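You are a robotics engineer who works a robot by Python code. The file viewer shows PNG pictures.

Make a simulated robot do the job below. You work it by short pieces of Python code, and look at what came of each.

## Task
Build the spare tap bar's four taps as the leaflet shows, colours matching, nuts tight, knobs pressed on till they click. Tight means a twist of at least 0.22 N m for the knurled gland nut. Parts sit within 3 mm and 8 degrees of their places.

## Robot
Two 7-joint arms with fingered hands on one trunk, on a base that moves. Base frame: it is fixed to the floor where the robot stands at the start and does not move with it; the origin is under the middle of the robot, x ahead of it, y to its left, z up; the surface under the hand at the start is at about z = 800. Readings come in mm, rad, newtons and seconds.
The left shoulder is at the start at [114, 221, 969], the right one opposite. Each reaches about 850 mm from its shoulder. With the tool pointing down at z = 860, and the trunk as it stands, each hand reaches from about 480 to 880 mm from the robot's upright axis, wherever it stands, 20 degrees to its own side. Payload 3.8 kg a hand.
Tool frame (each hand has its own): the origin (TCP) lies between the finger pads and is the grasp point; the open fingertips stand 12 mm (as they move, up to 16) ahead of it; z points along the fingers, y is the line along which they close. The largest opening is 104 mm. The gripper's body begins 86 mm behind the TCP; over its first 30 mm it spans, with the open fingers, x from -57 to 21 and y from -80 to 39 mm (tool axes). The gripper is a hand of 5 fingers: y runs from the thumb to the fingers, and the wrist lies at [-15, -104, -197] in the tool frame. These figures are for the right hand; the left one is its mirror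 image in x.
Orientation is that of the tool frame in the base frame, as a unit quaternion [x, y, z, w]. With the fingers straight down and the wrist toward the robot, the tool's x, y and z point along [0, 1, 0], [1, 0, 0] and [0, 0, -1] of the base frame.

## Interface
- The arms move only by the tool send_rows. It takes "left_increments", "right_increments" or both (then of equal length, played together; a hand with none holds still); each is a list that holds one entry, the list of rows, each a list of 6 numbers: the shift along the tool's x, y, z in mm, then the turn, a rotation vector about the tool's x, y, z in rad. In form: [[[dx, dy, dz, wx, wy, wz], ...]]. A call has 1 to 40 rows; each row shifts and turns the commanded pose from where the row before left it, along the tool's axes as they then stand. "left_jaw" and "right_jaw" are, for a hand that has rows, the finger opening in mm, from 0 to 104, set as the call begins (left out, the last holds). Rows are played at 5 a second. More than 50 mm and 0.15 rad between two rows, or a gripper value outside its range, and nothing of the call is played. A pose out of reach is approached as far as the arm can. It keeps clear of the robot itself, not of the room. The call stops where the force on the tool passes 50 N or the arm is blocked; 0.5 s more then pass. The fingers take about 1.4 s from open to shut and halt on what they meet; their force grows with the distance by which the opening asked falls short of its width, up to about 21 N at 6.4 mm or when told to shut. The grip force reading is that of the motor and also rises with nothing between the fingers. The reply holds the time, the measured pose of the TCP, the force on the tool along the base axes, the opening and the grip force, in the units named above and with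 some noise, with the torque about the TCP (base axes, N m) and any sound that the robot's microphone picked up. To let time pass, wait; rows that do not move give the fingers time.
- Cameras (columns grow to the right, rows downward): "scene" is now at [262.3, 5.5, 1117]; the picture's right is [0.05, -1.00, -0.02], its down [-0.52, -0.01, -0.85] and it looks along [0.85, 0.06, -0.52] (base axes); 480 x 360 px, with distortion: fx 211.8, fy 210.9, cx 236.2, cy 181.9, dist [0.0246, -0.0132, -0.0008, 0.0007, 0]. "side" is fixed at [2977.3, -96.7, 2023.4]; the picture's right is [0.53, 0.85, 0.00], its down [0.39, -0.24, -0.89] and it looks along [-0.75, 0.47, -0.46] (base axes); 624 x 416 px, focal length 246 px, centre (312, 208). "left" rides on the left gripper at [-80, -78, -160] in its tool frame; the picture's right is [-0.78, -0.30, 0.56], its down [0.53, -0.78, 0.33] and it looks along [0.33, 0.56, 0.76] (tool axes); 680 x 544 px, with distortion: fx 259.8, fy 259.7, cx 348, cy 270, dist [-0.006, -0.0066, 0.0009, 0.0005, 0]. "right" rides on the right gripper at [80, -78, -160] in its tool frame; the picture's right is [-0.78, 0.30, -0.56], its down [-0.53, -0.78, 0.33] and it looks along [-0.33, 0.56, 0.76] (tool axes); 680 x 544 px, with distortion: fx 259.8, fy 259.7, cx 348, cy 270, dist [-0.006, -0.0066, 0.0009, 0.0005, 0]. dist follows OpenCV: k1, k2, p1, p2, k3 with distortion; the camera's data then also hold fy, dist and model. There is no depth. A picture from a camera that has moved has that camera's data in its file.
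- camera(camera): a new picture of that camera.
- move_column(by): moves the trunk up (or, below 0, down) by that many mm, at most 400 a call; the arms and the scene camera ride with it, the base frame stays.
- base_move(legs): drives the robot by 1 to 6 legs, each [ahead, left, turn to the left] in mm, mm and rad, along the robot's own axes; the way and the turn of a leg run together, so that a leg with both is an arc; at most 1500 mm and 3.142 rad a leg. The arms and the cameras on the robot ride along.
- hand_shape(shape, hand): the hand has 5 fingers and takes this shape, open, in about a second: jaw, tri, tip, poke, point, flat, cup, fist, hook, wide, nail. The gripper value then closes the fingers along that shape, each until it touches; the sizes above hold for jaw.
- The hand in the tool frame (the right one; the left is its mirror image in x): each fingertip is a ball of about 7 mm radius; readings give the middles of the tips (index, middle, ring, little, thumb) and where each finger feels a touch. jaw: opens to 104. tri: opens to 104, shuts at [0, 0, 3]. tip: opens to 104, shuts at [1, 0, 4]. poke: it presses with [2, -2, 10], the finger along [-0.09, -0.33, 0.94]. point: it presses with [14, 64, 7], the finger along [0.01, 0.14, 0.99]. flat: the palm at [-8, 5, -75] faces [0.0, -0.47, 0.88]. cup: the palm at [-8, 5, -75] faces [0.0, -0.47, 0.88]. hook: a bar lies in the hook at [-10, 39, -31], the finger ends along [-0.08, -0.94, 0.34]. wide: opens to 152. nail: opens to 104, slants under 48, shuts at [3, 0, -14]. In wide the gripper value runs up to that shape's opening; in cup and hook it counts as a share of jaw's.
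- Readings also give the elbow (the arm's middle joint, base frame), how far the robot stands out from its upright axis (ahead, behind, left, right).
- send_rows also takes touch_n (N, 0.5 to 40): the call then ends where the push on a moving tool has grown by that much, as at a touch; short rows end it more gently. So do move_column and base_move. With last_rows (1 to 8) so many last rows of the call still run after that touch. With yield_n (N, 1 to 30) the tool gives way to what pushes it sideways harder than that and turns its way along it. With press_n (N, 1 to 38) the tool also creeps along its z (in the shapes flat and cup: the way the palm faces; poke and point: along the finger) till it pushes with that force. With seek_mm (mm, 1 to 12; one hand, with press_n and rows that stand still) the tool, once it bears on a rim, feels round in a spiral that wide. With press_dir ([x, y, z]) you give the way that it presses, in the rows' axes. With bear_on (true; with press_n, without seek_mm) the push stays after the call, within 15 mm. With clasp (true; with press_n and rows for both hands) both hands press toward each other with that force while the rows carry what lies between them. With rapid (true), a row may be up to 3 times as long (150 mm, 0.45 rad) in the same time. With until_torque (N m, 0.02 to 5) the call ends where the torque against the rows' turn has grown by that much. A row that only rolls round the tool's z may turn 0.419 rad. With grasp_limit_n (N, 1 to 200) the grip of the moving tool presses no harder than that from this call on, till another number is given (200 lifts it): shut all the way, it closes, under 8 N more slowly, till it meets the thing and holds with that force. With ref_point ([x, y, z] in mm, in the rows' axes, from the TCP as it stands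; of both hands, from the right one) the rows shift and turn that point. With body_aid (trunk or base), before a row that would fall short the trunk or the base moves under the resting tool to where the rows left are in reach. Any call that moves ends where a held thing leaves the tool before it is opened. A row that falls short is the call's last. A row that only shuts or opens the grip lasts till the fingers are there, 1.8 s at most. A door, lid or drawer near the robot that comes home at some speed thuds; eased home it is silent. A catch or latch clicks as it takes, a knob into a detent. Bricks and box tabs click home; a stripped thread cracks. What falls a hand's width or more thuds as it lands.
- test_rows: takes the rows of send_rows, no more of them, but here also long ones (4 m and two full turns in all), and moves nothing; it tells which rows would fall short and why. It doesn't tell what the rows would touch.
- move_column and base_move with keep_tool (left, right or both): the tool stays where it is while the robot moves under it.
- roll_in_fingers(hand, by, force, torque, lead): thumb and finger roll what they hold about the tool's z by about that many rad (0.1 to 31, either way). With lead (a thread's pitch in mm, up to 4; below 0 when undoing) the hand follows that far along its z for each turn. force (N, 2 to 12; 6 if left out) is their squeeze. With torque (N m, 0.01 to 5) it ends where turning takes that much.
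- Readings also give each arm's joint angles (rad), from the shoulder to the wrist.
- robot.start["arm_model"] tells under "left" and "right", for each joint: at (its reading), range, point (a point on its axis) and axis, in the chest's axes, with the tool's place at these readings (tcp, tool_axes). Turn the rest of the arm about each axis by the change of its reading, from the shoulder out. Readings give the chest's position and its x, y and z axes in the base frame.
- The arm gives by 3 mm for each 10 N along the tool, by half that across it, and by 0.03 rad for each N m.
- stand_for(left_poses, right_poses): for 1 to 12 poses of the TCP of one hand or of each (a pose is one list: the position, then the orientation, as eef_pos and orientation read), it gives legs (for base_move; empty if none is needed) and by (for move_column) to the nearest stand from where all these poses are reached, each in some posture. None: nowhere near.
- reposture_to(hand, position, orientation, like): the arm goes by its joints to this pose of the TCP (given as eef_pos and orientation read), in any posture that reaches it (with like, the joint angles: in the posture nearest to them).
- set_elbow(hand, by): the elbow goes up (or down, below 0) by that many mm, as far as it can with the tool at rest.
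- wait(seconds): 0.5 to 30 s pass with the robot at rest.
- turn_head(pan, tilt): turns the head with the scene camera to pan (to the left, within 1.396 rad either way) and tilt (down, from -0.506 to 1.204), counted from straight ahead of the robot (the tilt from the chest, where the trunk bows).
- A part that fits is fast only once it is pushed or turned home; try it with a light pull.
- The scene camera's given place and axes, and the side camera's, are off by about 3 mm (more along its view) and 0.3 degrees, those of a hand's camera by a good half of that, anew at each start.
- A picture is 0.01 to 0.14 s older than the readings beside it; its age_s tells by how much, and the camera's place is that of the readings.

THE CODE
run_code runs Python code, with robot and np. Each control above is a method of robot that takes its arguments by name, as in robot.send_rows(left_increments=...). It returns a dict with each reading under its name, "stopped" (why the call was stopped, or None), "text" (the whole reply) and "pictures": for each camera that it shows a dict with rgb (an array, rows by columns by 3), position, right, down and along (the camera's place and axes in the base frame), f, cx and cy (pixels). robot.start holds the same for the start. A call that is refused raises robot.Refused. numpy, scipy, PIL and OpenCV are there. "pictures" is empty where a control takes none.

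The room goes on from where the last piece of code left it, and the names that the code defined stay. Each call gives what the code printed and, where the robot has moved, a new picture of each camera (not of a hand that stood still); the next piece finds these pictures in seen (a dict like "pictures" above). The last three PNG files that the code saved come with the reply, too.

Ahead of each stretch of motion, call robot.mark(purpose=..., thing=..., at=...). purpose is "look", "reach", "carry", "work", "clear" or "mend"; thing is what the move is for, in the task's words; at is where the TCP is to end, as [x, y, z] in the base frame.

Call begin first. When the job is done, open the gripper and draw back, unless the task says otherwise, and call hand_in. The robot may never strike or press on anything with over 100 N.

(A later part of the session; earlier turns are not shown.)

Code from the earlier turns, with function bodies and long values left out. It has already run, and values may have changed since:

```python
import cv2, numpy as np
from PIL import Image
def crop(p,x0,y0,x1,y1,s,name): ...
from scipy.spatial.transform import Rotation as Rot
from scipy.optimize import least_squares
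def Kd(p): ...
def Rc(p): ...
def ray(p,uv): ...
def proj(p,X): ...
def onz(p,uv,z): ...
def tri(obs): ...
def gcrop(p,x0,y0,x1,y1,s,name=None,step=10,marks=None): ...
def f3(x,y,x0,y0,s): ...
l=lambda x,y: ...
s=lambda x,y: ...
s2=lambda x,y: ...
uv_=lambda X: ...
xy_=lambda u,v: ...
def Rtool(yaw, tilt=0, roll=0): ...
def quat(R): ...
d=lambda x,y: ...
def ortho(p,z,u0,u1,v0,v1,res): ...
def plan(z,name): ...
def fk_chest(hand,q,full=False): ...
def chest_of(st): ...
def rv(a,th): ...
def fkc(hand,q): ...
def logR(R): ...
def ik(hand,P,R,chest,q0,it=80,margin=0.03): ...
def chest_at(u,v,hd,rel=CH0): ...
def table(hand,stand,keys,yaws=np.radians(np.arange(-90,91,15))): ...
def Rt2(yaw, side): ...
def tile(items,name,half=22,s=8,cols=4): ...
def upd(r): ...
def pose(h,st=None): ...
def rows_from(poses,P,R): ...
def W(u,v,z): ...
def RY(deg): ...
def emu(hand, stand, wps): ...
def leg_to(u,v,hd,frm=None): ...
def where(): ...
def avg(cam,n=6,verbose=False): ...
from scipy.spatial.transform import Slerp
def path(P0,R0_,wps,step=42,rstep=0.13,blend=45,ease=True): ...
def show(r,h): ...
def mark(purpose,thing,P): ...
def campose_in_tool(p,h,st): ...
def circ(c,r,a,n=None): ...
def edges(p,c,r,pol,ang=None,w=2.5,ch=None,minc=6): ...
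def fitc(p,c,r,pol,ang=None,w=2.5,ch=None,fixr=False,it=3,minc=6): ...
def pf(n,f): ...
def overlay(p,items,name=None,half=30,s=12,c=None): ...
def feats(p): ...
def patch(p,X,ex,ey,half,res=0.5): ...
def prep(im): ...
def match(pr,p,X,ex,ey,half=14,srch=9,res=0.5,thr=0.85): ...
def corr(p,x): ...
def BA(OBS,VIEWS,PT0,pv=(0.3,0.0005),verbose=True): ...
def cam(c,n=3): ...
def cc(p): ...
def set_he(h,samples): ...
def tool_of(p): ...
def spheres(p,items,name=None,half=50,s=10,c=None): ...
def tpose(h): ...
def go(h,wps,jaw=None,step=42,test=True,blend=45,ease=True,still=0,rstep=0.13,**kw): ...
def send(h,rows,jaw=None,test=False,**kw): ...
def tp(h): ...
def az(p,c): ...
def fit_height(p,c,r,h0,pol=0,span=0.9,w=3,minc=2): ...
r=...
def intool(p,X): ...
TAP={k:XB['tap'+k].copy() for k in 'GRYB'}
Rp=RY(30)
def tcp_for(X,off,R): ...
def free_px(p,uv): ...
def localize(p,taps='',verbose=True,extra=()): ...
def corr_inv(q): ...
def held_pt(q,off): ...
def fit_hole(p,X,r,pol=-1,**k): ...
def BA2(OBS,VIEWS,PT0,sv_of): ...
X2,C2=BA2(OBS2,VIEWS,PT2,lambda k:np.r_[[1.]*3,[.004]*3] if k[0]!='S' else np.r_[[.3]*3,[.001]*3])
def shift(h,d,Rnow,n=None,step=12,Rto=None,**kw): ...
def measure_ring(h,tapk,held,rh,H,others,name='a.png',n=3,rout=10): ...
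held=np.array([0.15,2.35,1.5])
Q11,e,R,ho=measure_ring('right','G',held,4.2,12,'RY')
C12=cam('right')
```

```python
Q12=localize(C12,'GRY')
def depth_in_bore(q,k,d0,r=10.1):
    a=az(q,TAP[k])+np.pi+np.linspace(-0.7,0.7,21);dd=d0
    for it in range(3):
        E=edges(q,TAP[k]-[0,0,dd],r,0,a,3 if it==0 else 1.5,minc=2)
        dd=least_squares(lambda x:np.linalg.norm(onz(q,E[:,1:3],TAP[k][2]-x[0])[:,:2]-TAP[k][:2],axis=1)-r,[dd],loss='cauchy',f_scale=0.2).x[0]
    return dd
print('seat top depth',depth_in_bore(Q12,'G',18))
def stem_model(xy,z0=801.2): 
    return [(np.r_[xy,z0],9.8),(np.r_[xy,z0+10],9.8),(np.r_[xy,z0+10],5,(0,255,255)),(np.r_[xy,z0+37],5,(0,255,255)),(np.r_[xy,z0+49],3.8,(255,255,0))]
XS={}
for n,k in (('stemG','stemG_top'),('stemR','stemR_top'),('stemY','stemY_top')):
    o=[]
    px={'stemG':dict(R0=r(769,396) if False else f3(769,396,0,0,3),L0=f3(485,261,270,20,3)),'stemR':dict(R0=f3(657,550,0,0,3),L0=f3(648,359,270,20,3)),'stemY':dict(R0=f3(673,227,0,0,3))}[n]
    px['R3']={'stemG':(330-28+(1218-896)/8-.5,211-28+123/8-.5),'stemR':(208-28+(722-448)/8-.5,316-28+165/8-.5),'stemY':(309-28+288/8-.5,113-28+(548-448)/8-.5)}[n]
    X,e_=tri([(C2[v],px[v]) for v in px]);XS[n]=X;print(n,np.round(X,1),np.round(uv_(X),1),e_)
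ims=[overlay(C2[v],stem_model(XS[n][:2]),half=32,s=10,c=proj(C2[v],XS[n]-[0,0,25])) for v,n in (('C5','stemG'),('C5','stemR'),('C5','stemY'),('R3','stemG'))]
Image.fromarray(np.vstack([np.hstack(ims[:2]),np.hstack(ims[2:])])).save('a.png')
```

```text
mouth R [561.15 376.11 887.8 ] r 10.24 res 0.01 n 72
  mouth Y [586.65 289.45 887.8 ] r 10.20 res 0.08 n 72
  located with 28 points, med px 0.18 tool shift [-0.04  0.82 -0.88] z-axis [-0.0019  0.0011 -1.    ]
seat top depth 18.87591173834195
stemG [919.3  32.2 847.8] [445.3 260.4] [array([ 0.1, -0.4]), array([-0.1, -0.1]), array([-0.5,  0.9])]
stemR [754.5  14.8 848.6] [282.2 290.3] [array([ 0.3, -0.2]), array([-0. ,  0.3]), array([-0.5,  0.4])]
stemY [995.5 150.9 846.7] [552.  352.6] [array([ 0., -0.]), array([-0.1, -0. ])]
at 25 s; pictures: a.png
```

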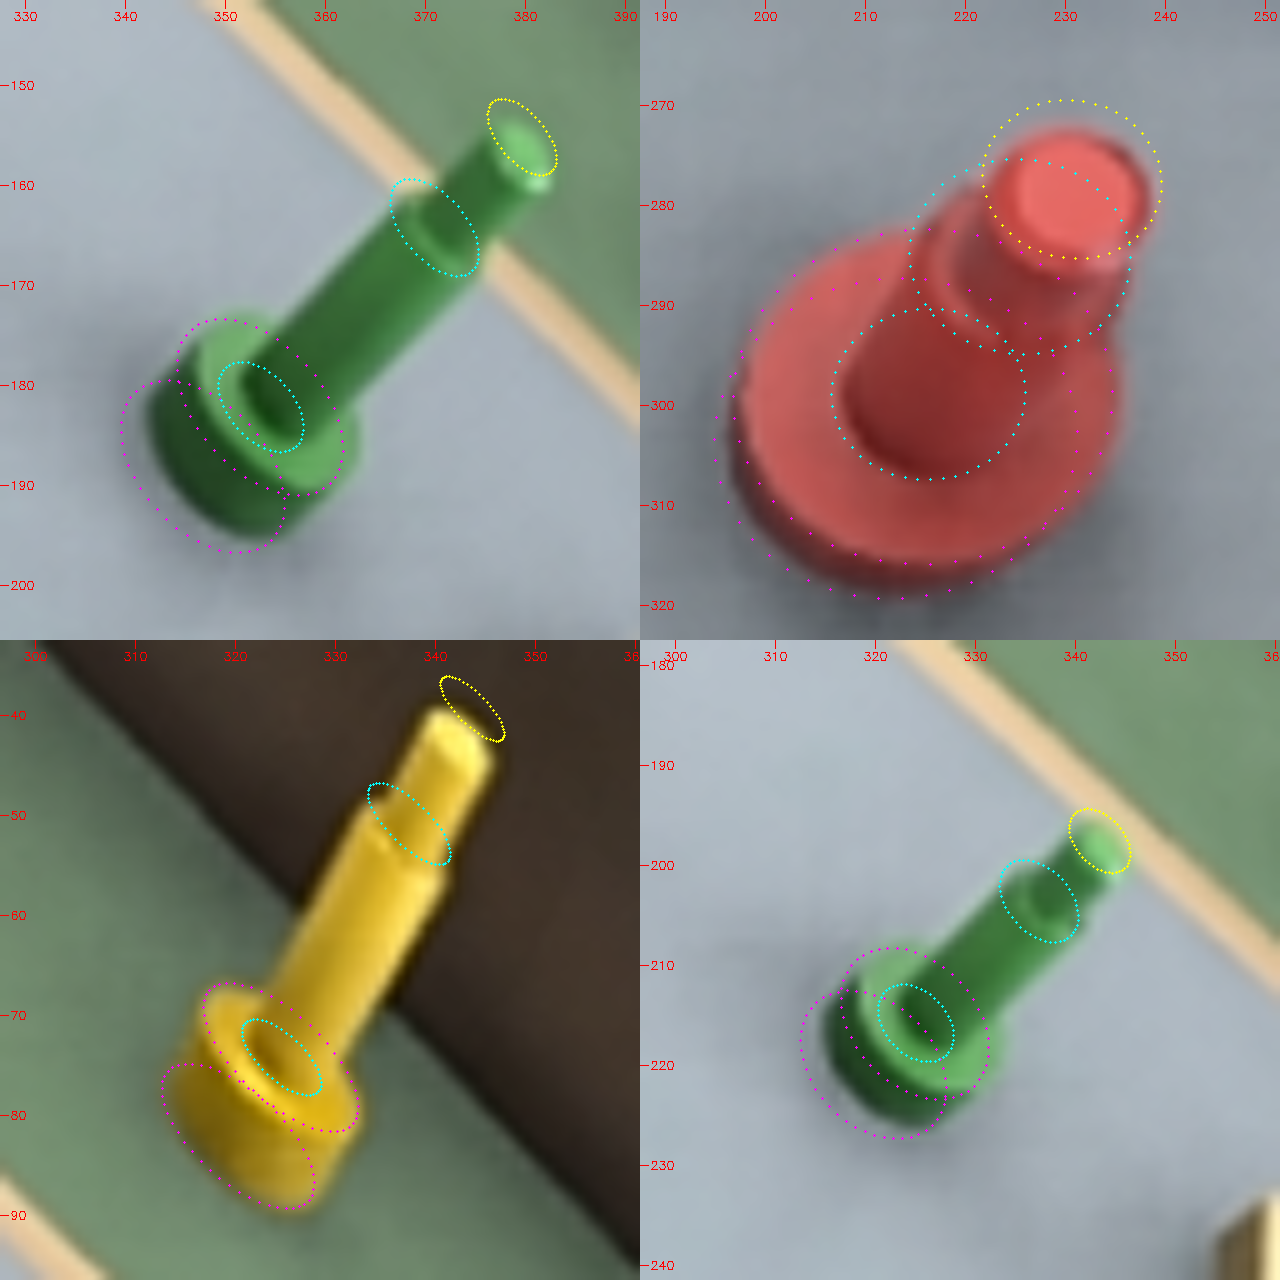

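```python
MAT=801.2
sg=np.r_[XS['stemG'][:2]+[1.5,0],MAT]
Rg=RY(0);off=np.array([0.3,1.8,0])
Pg=tcp_for(sg+[0,0,34],off,Rg)
mark('reach','green stem',Pg)
P,R=tpose('right')
r_=go('right',[(P+[0,0,50],RY(30)),(W(225,400,950),RY(10)),(Pg+[0,0,85],Rg),(Pg+[0,0,35],Rg)],jaw=26)
C13=cam('right');overlay(C13,stem_model(sg[:2]),'a.png',half=45,s=12,c=(325,325));
```

```text
t 29.5 right stop: None | xyz [918.9  31.2 872.5] uv [444.6 259.5] yaw -0.3 z-axis [ 0.  0. -1.] | F [-0.2, -0.5, -0.6] T [0.0, -0.02, -0.04] | w 25.9 g 0.2
   > right joints allow a turn about the tool's z of: [1.571, -0.175]
     by camera [917.48  30.82 872.88] uv [443.15 259.52] z-axis [ 0.0012  0.0027 -1.    ] tips [[0.1, 19.6, 3.3], [0.9, -20.8, 2.5]]
at 29 s; pictures: scene, right, side, a.png
```

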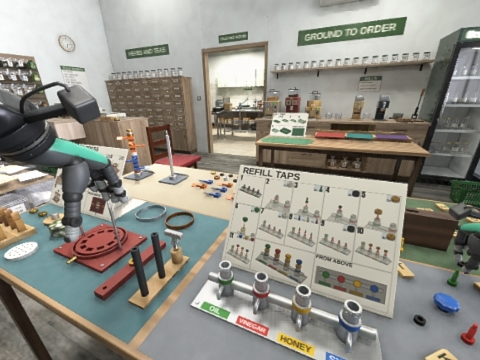

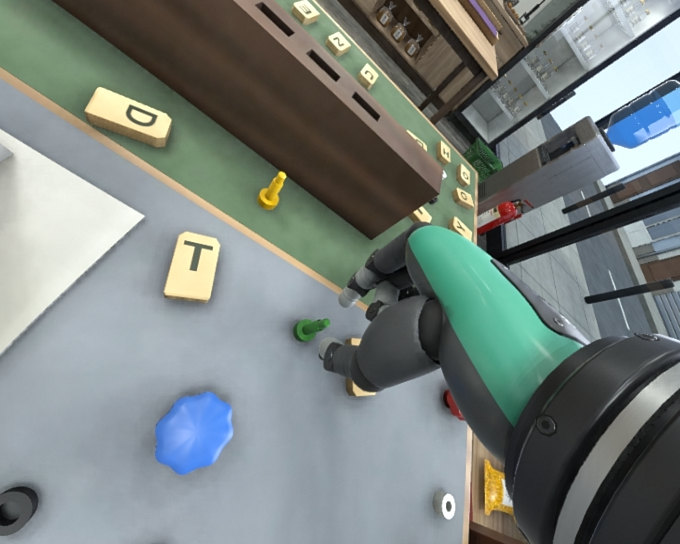

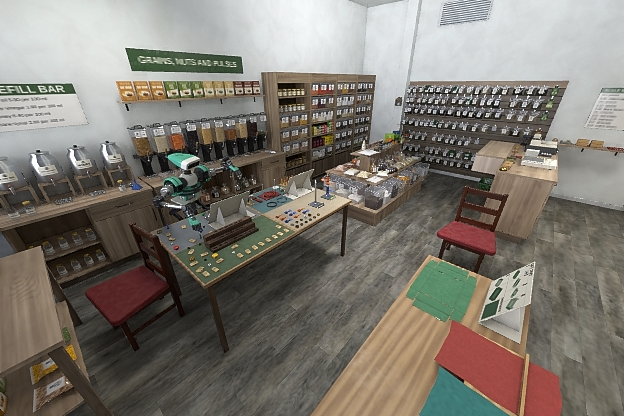

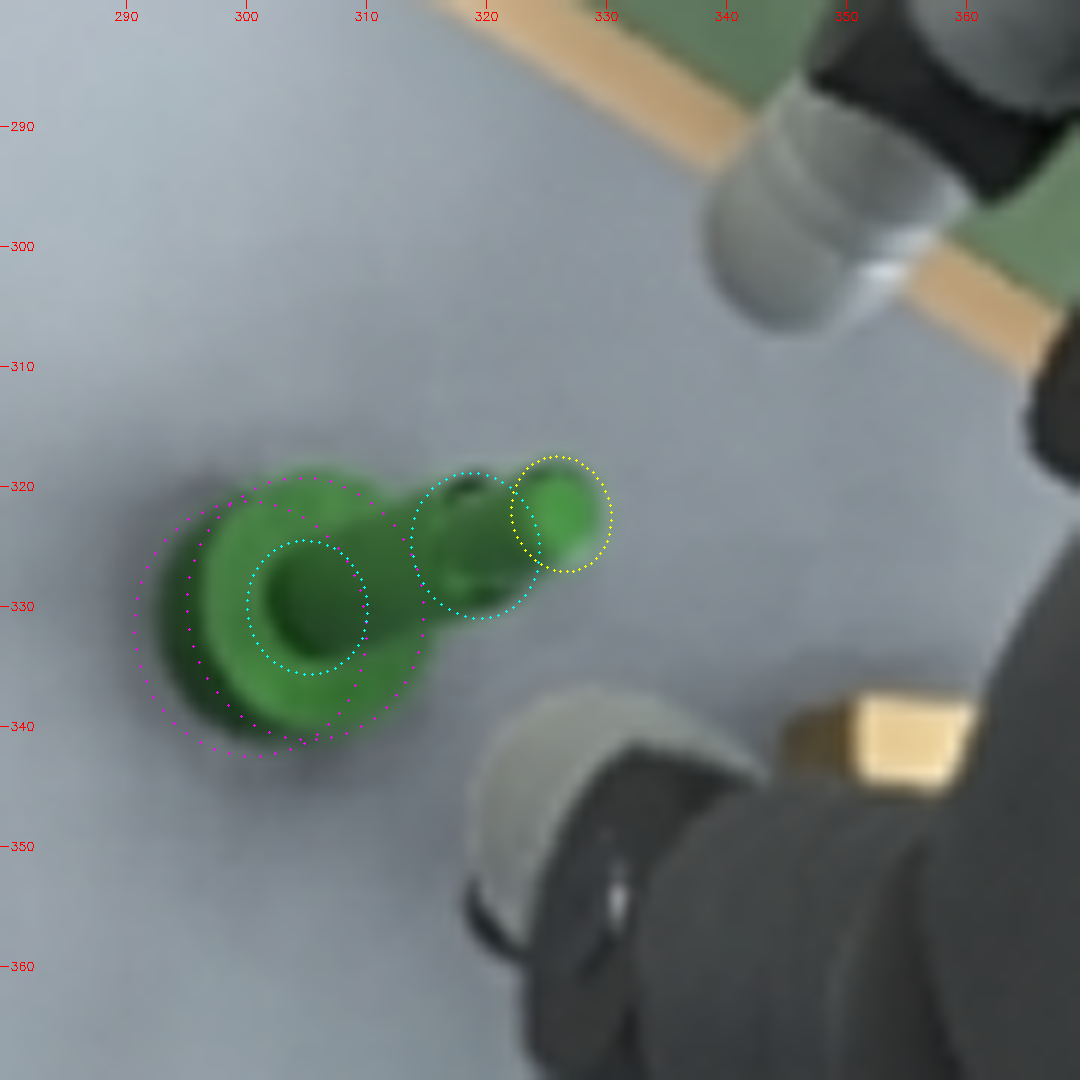

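```python
def fit_stem(q,c,r=9.8,hb=9.0,span=2.2):
    a=az(q,c)+np.linspace(-span,span,60)
    ft=fitc(q,np.r_[c[:2],c[2]+hb],r,0,ang=a,w=2.5)
    return ft
g0=onz(C13,(306.2,329.2),MAT+9);g0[2]=MAT
ft=fit_stem(C13,g0);pf('foot top',ft);print('foot height',fit_height(C13,ft['c'],ft['r'],9,-1))
for zt in (45,46,47):
    tt=fitc(C13,onz(C13,(326.2,322.2),MAT+zt),2.7,1,w=1.5,ch=[-.5,1,-.5],minc=2);print(zt,np.round(tt['c']-ft['c'],2),tt['r'])
sg=np.r_[ft['c'][:2],MAT];Pg=tcp_for(sg+[0,0,34],off,Rg)
P,R=tool_of(C13);r_=shift('right',Pg-P,R,step=14)
C14=cam('right');ft=fit_stem(C14,sg,span=1.3);pf('foot top',ft);print(intool(C14,ft['c']))
overlay(C14,[(ft['c'],ft['r']),(ft['c']+[0,0,25],4.7),(ft['c']+[0,0,37],3)],'a.png',half=40,s=12,c=(330,320));
```

```text
foot top [922.48  31.49 810.2 ] r 9.86 res 0.10 n 56
foot height (np.float64(8.602880976225206), 25)
45 [ 0.36 -0.45 36.  ] 2.987245167690987
46 [-0.17 -0.16 37.  ] 2.9749716786108413
47 [-0.7   0.14 38.  ] 2.954910096962565
t 30.5 right stop: None | xyz [921.1  32.2 833.4] uv [447.  259.8] yaw -0.0 z-axis [ 0.  0. -1.] | F [0.0, -0.7, 0.0] T [0.0, 0.01, 0.0] | w 25.9 g 0.1
   > right joints allow a turn about the tool's z of: [1.571, -0.175]
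     by camera [920.55  30.43 833.46] uv [445.98 258.27] z-axis [ 4.0e-04  1.7e-03 -1.0e+00] tips [[0.1, 19.6, 3.3], [0.9, -20.8, 2.5]]
foot top [922.97  30.83 810.2 ] r 10.34 res 0.09 n 57
[-0.32770832  2.40857839 23.25815053]
at 31 s; pictures: scene, right, side, a.png
```

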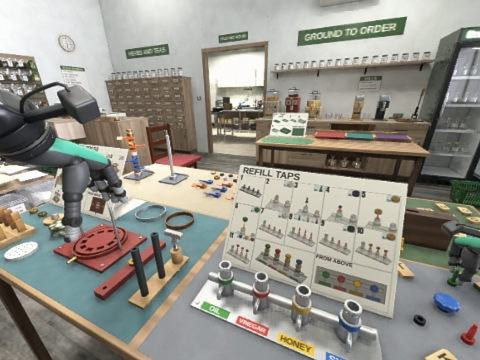

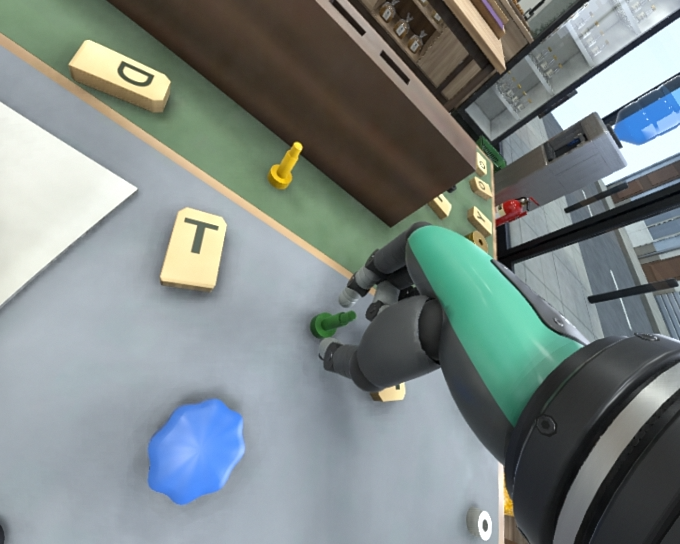

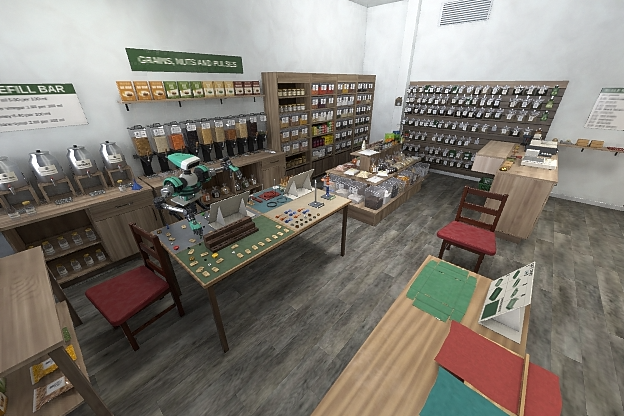

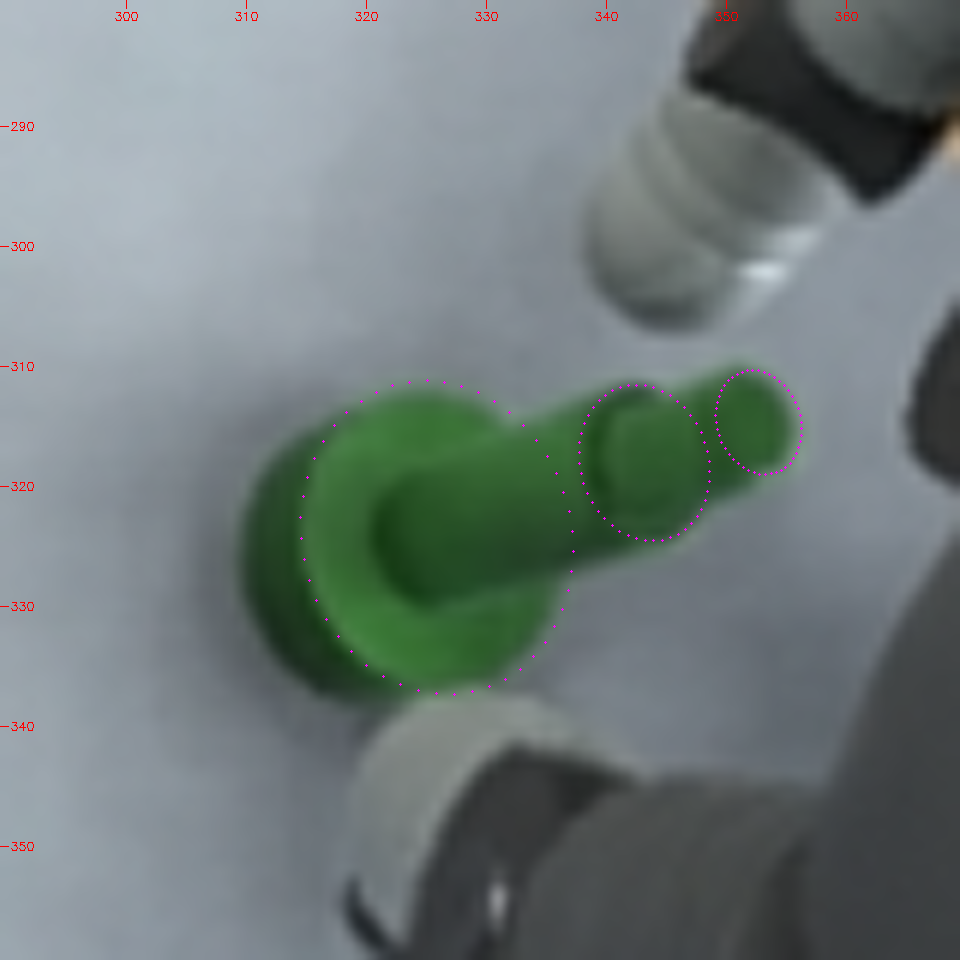

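```python
ft=fitc(C14,np.r_[sg[:2],MAT+8.8],9.8,0,ang=az(C14,sg)+np.linspace(-2.2,2.2,60),fixr=True);print(intool(C14,ft['c']))
r_=send('right',[[0]*6],jaw=0,grasp_limit_n=7)
C15=cam('right')
overlay(C15,[(ft['c'],ft['r']),(ft['c']+[0,0,25],4.7),(ft['c']+[0,0,37],3)],'a.png',half=40,s=12,c=(330,320));
```

```text
[-0.04758359  2.02380778 23.45826882]
t 31.8 right stop: None | xyz [921.2  32.1 833.9] uv [447.1 259.7] yaw -0.4 z-axis [-0.     0.003 -1.   ] | F [0.1, 0.8, -0.2] T [-0.02, -0.01, -0.03] | w 7.5 g 7.3
   > left_mean force: [-0.1, -0.2, -0.07]
   > right_mean force: [-0.03, 0.08, 0.26]
   > right_touch: [[1.0, 4.4, 4.2], -, -, -, [-0.8, -5.8, 2.9]]
   > right joints allow a turn about the tool's z of: [1.571, -0.175]
     by camera [920.67  30.29 834.  ] uv [446.05 258.11] z-axis [ 0.0012  0.0024 -1.    ] tips [[1.0, 9.5, 3.3], [-0.2, -11.7, 3.3]]
at 32 s; pictures: scene, right, side, a.png
```

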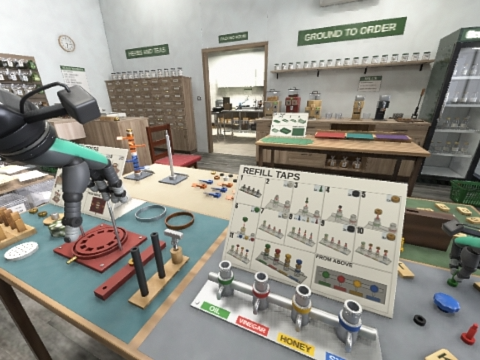

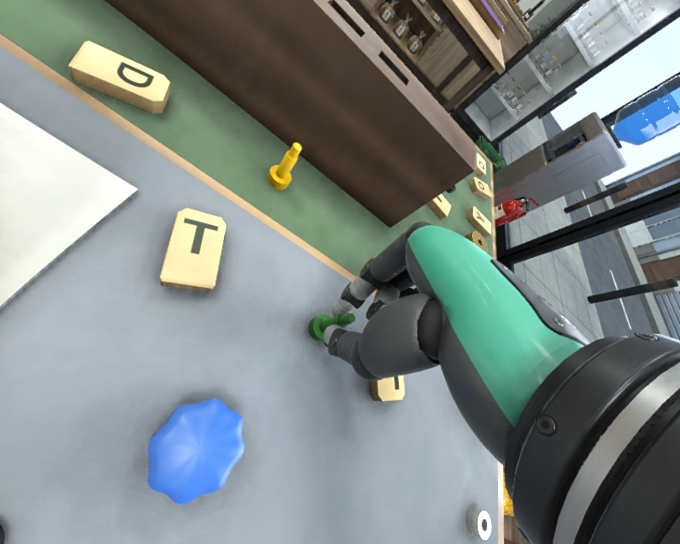

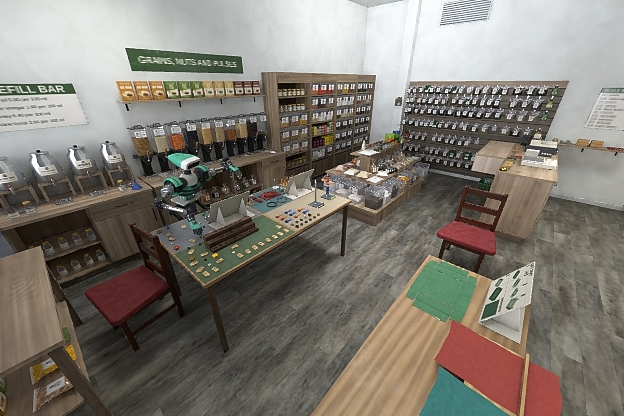

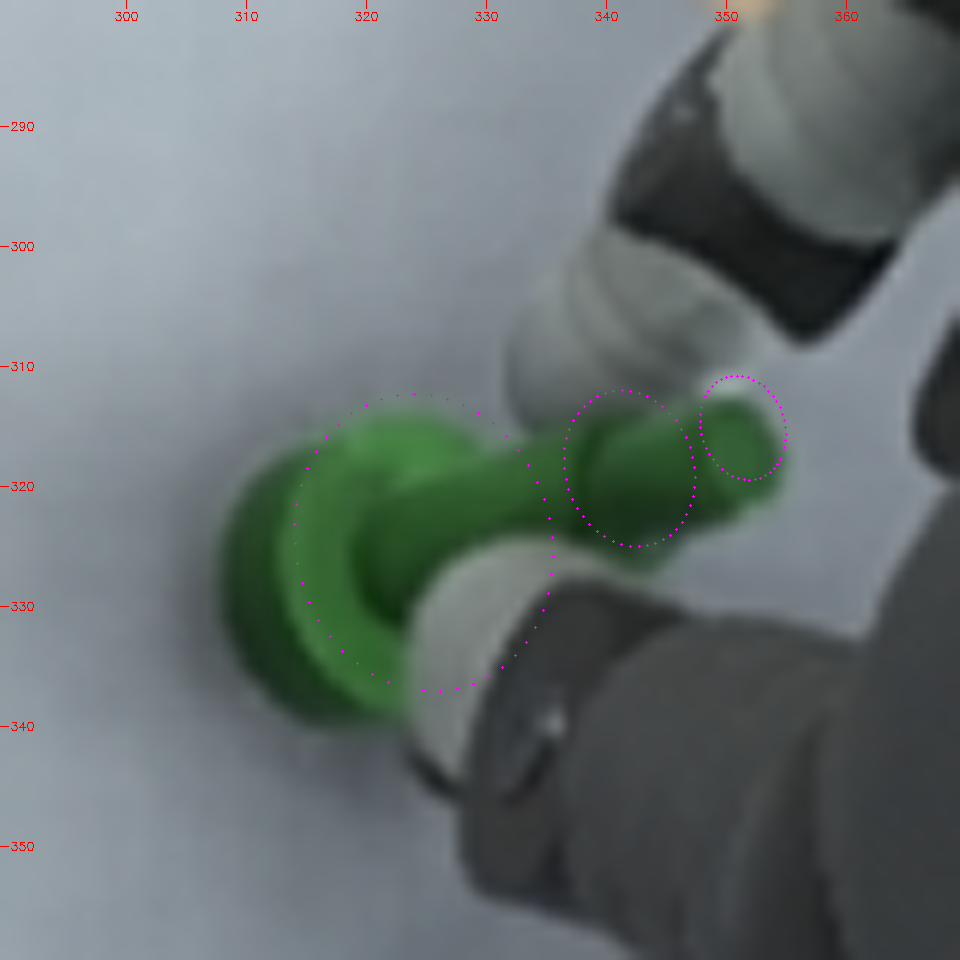

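```python
def edge_fit(q,X0_,parts,it=3,w=2.5,free_z=False):
    """parts: (dz, r, pol, angles about the camera azimuth, ch). One common xy for all."""
    c=np.array(X0_,float)
    for k in range(it):
        Es=[]
        for dz,r,pol,a,ch in parts:
            a=az(q,c)+np.array(a);E=edges(q,c+[0,0,dz],r,pol,a,w if k==0 else 1.5,ch,minc=2.5)
            Es.append((onz(q,E[:,1:3],c[2]+dz)[:,:2],r) if len(E) else (np.zeros((0,2)),r))
        fn=lambda x:np.concatenate([np.linalg.norm(X-x,axis=1)-r for X,r in Es])
        sol=least_squares(fn,c[:2],loss='cauchy',f_scale=0.15);c[:2]=sol.x
    return c,np.median(np.abs(sol.fun)),len(sol.fun)
GCH={'G':[-.5,1,-.5],'R':[1,-.5,-.5],'Y':[.5,.5,-1],'B':[-.5,-.5,1]}
def stem_in_hand(q,off,col,sgn=-1):
    b=held_pt(q,off)
    A=sgn*np.linspace(-0.7,1.9,40);A2=sgn*np.linspace(-1.0,1.2,30)
    c,res,n=edge_fit(q,b,[(8.8,9.8,0,A,None),(0,9.8,0,A2,None)])
    tt=fitc(q,c+[0,0,45.7],3.4,1,w=2,ch=GCH[col],minc=2,ang=az(q,c)+np.pi+np.linspace(-1.6,1.6,30),fixr=True)
    return c,res,n,tt['c']
P,R=tool_of(C15)
hs=np.array([0.2,0,P[2]-MAT])
c,res,n,tt=stem_in_hand(C15,hs,'G');hs=intool(C15,c);print(hs,res,n,intool(C15,tt))
c0,res,n,tt0=stem_in_hand(C14,intool(C14,sg),'G');print(intool(C14,c0),res,n,intool(C14,tt0))
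Pg=tcp_for(TAP['G']+[0,0,12],hs,Rp)
mark('carry','green stem',Pg-[0,0,31])
r_=go('right',[(P+[0,0,85],RY(0)),(W(215,400,965),RY(12)),(Pg+[0,0,30],Rp),(Pg,Rp)])
Q16=localize(cam('right'),'RY')
c,res,n,tt=stem_in_hand(Q16,hs,'G');print(intool(Q16,c),res,n,intool(Q16,tt),'foot - mouth',c-TAP['G'],'lean',tt-c)
overlay(Q16,[(TAP['G'],10.3),(TAP['G'],14.5),(c,9.8,(255,255,0)),(c+[0,0,8.8],9.8,(255,255,0)),(tt,3.4,(255,255,0))],'a.png',half=40,s=13,c=(325,322));
```

```text
[ 0.44603795  0.04634965 32.80524999] 0.08062636800498346 68 [  0.21423536  -0.05846895 -12.89555663]
[-0.04827277  2.0353821  32.25829085] 0.08074613299983291 68 [  0.29589222   1.77700528 -13.44145827]
t 36.3 right stop: None | xyz [536.8 463.  930.2] uv [200.5 781.8] yaw 30.0 z-axis [ 0.002 -0.005 -1.   ] | F [0.1, 0.1, -0.4] T [-0.01, -0.02, -0.02] | w 6.3 g 7.1
   > right_touch: [[1.7, 4.2, 4.6], -, -, -, [1.0, -6.2, 3.6]]
   > right joints allow a turn about the tool's z of: [1.396, -0.698]
     by camera [537.6  463.03 931.25] uv [201.25 781.64] z-axis [ 0.0039 -0.0038 -1.    ] tips [[1.3, 9.2, 4.5], [1.7, -10.9, 1.7]]
  mouth R [561.21 376.16 887.8 ] r 10.27 res 0.09 n 72
  mouth Y [586.65 289.42 887.8 ] r 10.19 res 0.08 n 72
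  located with 30 points, med px 0.15 tool shift [-0.95  0.74 -1.47] z-axis [ 4.0e-04 -6.7e-03 -1.0e+00]
[ 1.38042503 -0.77337588 32.80446085] 0.24524022553606173 62 [  0.71626165   0.66185499 -12.89992594] foot - mouth [-0.70091697  1.40774474  9.18023812] lean [ 1.45396772  0.88766542 45.7       ]
at 36 s; pictures: scene, right, side, a.png
```

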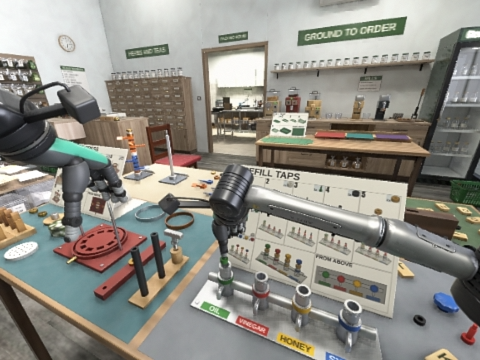

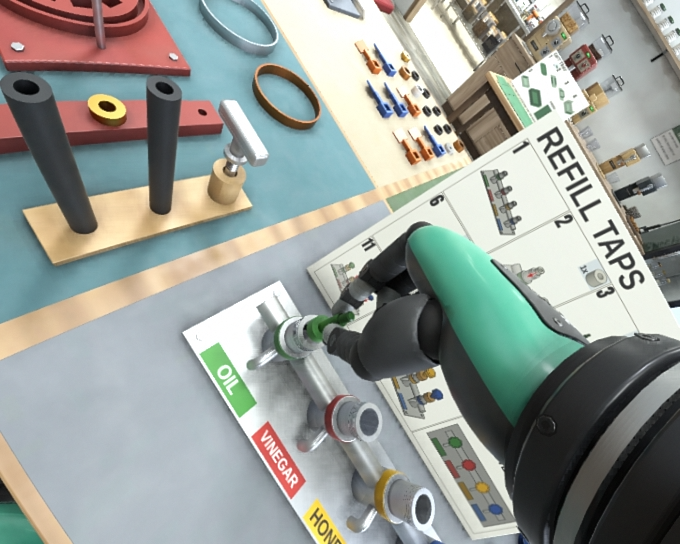

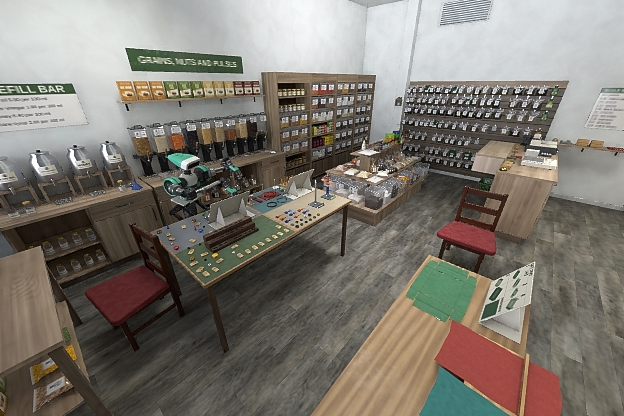

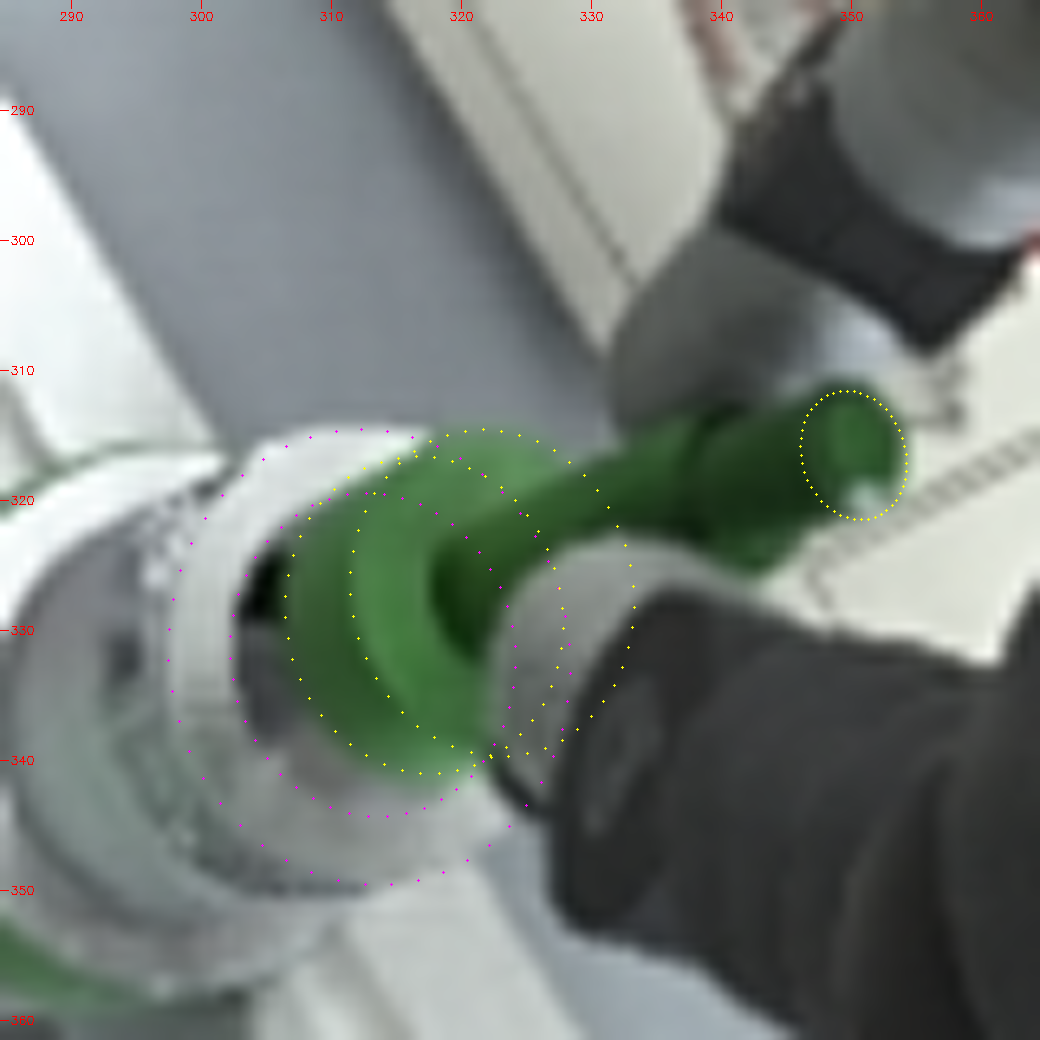

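```python
def move_held(h,q,pt,target,axis=None,step=8,**kw):
    """bring the held point pt to target, and the held axis upright"""
    P,R=tool_of(q);Rd=np.eye(3)
    if axis is not None:
        a=np.array(axis)/np.linalg.norm(axis);Rd=Rot.from_rotvec(np.cross(a,[0,0,1.])).as_matrix()
    P1=target+Rd@(P-pt);R1=Rd@R
    n=max(1,int(np.ceil(np.linalg.norm(P1-P)/step)));sl=Slerp([0,1],Rot.from_matrix([R,R1]))
    return send(h,rows_from([(P+(P1-P)*t,sl(t).as_matrix()) for t in np.arange(1,n+1)/n],P,R),**kw)
def look_stem(k,hs,others,h='right'):
    q=localize(cam(h),others,verbose=False)
    c,res,n,tt=stem_in_hand(q,hs,k);print('  in tool',np.round(intool(q,c),2),'res %.2f'%res,n,'| foot - mouth',np.round(c-TAP[k],2),'lean',np.round(tt-c,2))
    overlay(q,[(TAP[k],10.3),(TAP[k],14.5),(c,9.8,(255,255,0)),(c+[0,0,8.8],9.8,(255,255,0)),(tt,3.4,(255,255,0))],'a.png',half=40,s=13,c=(325,322))
    return q,c,tt
r_=move_held('right',Q16,c,TAP['G']+[0,0,2],tt-c)
hs=intool(Q16,c)
Q17,c,tt=look_stem('G',hs,'RY')
```

```text
t 36.9 right stop: None | xyz [536.9 460.2 923.3] uv [199.8 779.1] yaw 30.0 z-axis [ 0.029  0.019 -0.999] | F [0.4, -0.2, 0.4] T [0.03, -0.02, -0.02] | w 6.3 g 6.5
   > right_touch: [[1.6, 3.3, 4.0], -, -, -, [1.1, -6.5, 2.5]]
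   > right joints allow a turn about the tool's z of: [1.571, -0.698]
     by camera [534.5  460.54 923.73] uv [197.57 780.13] z-axis [ 0.028   0.0186 -0.9994] tips [[1.3, 9.2, 4.5], [1.7, -10.9, 1.7]]
  in tool [ 1.4  -1.1  32.79] res 0.16 57 | foot - mouth [-0.62 -0.81  2.1 ] lean [ 0.55 -0.05 45.7 ]
at 37 s; pictures: scene, right, side, a.png
```

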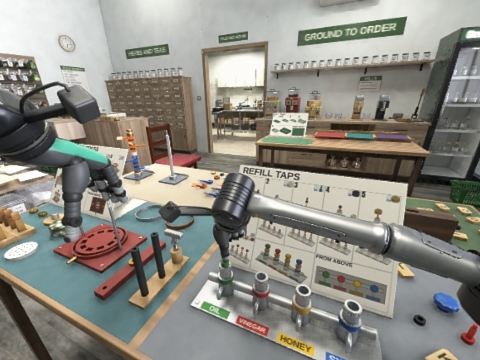

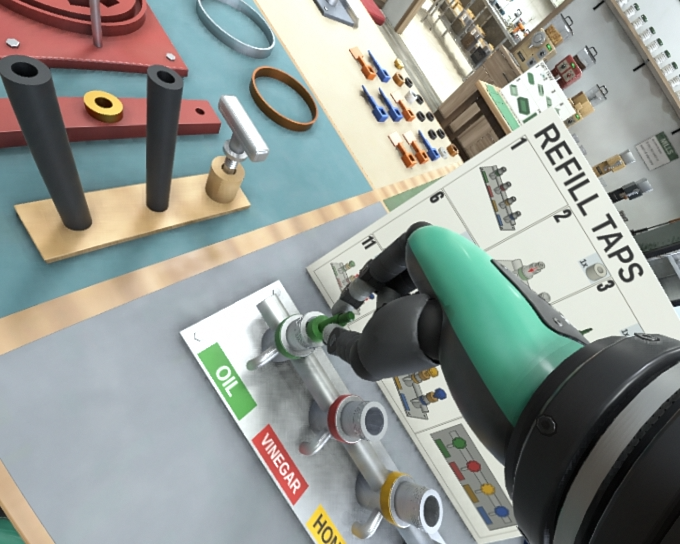

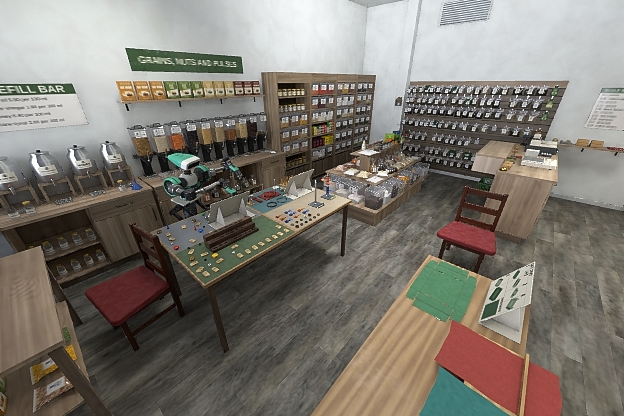

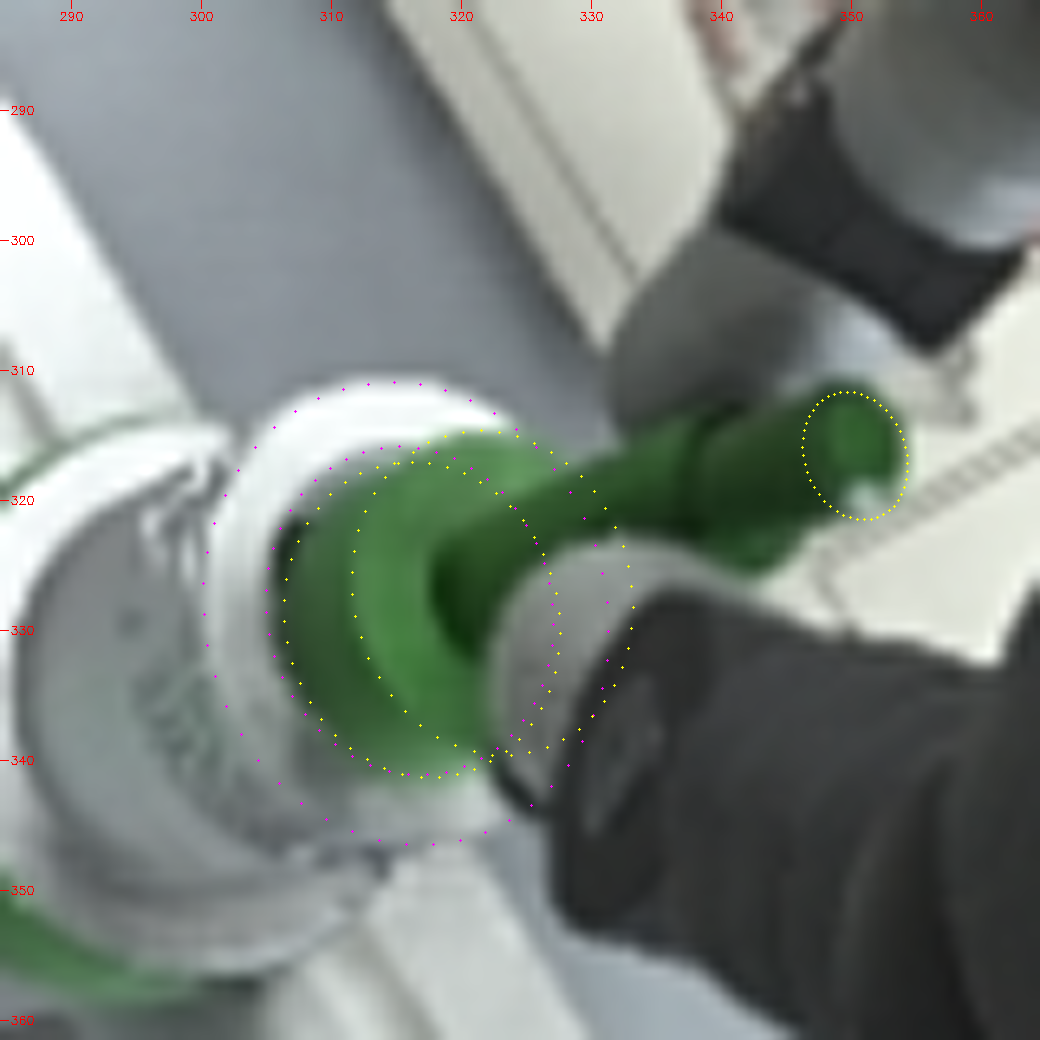

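```python
def insert(h,q,e,depth,touch=2.5,first=1.0,fine=3,fast=3.0):
    """e: underside minus mouth. First row centres, then down."""
    P,R=tool_of(q);rows=[list(R.T@np.array([-e[0],-e[1],-max(0,e[2]-first)]))+[0,0,0]]
    left=min(e[2],first)+depth
    rows.append([0]*6)
    for i in range(fine):
        s_=min(1.0,left);left-=s_
        if s_>0:rows.append(list(R.T@[0,0,-s_])+[0,0,0])
    if left>0:
        n=int(np.ceil(left/fast));rows+=[list(R.T@[0,0,-left/n])+[0,0,0]]*n
    return send(h,rows,touch_n=touch)
r_=insert('right',Q17,c-TAP['G'],20.5)
Q18=localize(cam('right'),'RY',verbose=False);print('foot - mouth if not slipped',held_pt(Q18,hs)-TAP['G'])
gcrop(Q18,290,280,370,360,13,'a.png');
```

```text
t 40.1 right stop: stopped in row 12 (right hand): the force on the tool changed by as much as was asked; the commanded pose now lies on the row's line, as far along as the tool got | xyz [538.8 461.8 903.8] uv [202.1 780.1] yaw 30.0 z-axis [ 0.03   0.016 -0.999] | F [-0.5, -0.2, 2.0] T [-0.05, -0.02, 0.0] | w 5.8 g 6.7
   > right_touch: [[1.4, 4.2, 4.1], -, -, -, [1.2, -6.2, 3.1]]
   > right joints allow a turn about the tool's z of: [1.571, -0.698]
   > stopped in row 12 (right hand): the force on the tool changed by as much as was asked; the commanded pose now lies on the row's line, as far along as the tool got
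     by camera [538.16 462.56 903.15] uv [201.66 781.03] z-axis [ 0.029   0.0166 -0.9994] tips [[1.0, 7.7, 3.7], [1.0, -11.7, 3.3]]
foot - mouth if not slipped [  0.80313416   1.14856299 -18.40857771]
at 40 s; pictures: scene, right, side, a.png
```

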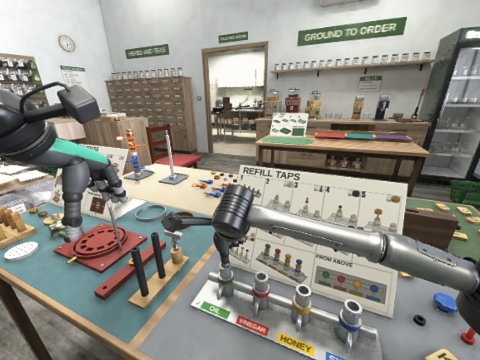

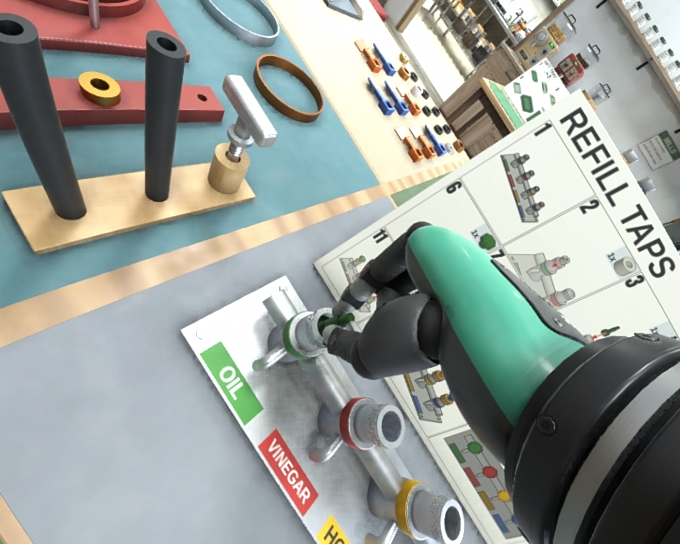

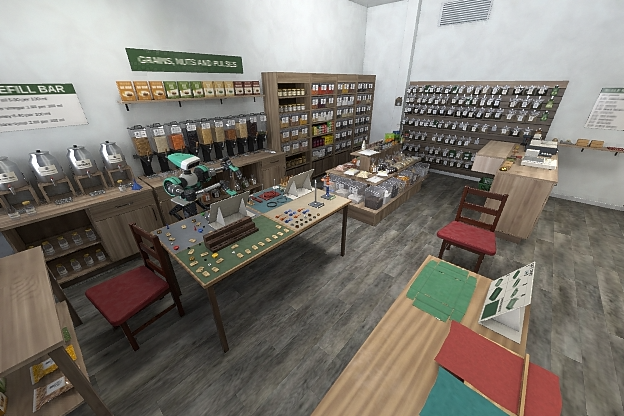

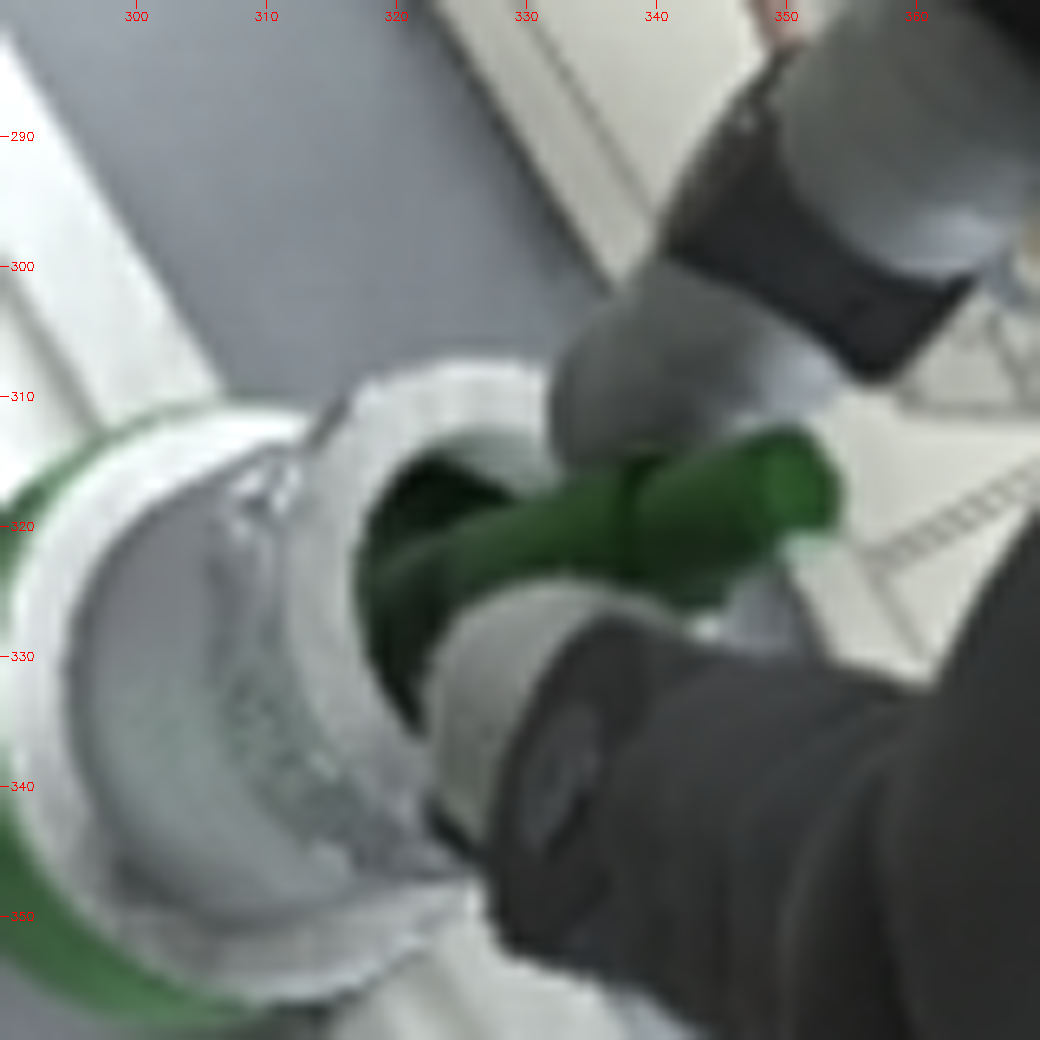

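```python
mark('clear','green stem',tpose('right')[0]+[0,0,45])
r_=send('right',[[0]*6],jaw=32)
Q19=localize(cam('right'),'RY',verbose=False)
def stem_top(q,k,dz=27):
    f=fitc(q,TAP[k]+[0,0,dz],3.4,1,w=3,ch=GCH[k],minc=2,ang=az(q,TAP[k])+np.pi+np.linspace(-1.6,1.6,30),fixr=True);return f['c']
tt=stem_top(Q19,'G');print('stem top - axis',tt-TAP['G'])
overlay(Q19,[(TAP['G'],10.3),(TAP['G']+[0,0,27],3.4,(255,255,0)),(TAP['G']+[0,0,15],4.7,(255,255,0))],'b.png',half=35,s=12,c=(335,322))
pk=np.array([744.6,90.3,810.9]);Rg=RY(10);off=np.array([0.3,1.5,0])
Pg=tcp_for(pk+[0,0,3.1],off,Rg)
mark('reach','black packing ring',Pg)
P,R=tpose('right')
r_=go('right',[(P+[0,0,60],RY(30)),(W(215,430,955),RY(14)),(Pg+[0,0,70],Rg),(Pg+[0,0,25],Rg)])
C20=cam('right');f=fitc(C20,pk,5.3,-1,w=3);pf('pack',f);print(intool(C20,f['c']))
overlay(C20,[(f['c'],5.3),(f['c'],9.8)],'a.png',half=40,s=12,c=(330,322));
```

```text
t 41.8 right stop: None | xyz [538.7 461.5 903.7] uv [201.9 779.9] yaw 30.0 z-axis [ 0.03   0.016 -0.999] | F [0.3, -0.7, 0.1] T [-0.02, -0.03, -0.01] | w 32.1 g 0.1
   > left_mean force: [0.16, -0.04, -0.11]
   > right_mean force: [-0.41, 0.07, 0.65]
   > right joints allow a turn about the tool's z of: [1.571, -0.698]
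     by camera [537.91 462.37 903.08] uv [201.36 780.92] z-axis [ 0.0293  0.0168 -0.9994] tips [[0.0, 23.0, 4.6], [-0.7, -24.6, 2.6]]
stem top - axis [ 9.04810330e-01 -1.09689861e-02  2.70000000e+01]
t 45.3 right stop: None | xyz [744.7  88.4 840.5] uv [293.8 363.7] yaw 10.3 z-axis [ 0.006 -0.001 -1.   ] | F [0.6, -0.3, 0.8] T [-0.02, 0.03, 0.01] | w 32.1 g 0.1
   > right joints allow a turn about the tool's z of: [5.585, -0.349]
     by camera [741.93  87.2  839.46] uv [290.76 363.32] z-axis [ 0.0061 -0.0026 -1.    ] tips [[0.0, 23.0, 4.6], [-0.7, -24.6, 2.6]]
pack [743.55  90.41 810.9 ] r 5.15 res 0.08 n 72
[ 2.28789423  2.7658707  28.56204392]
at 45 s; pictures: scene, right, side, b.png, a.png
```

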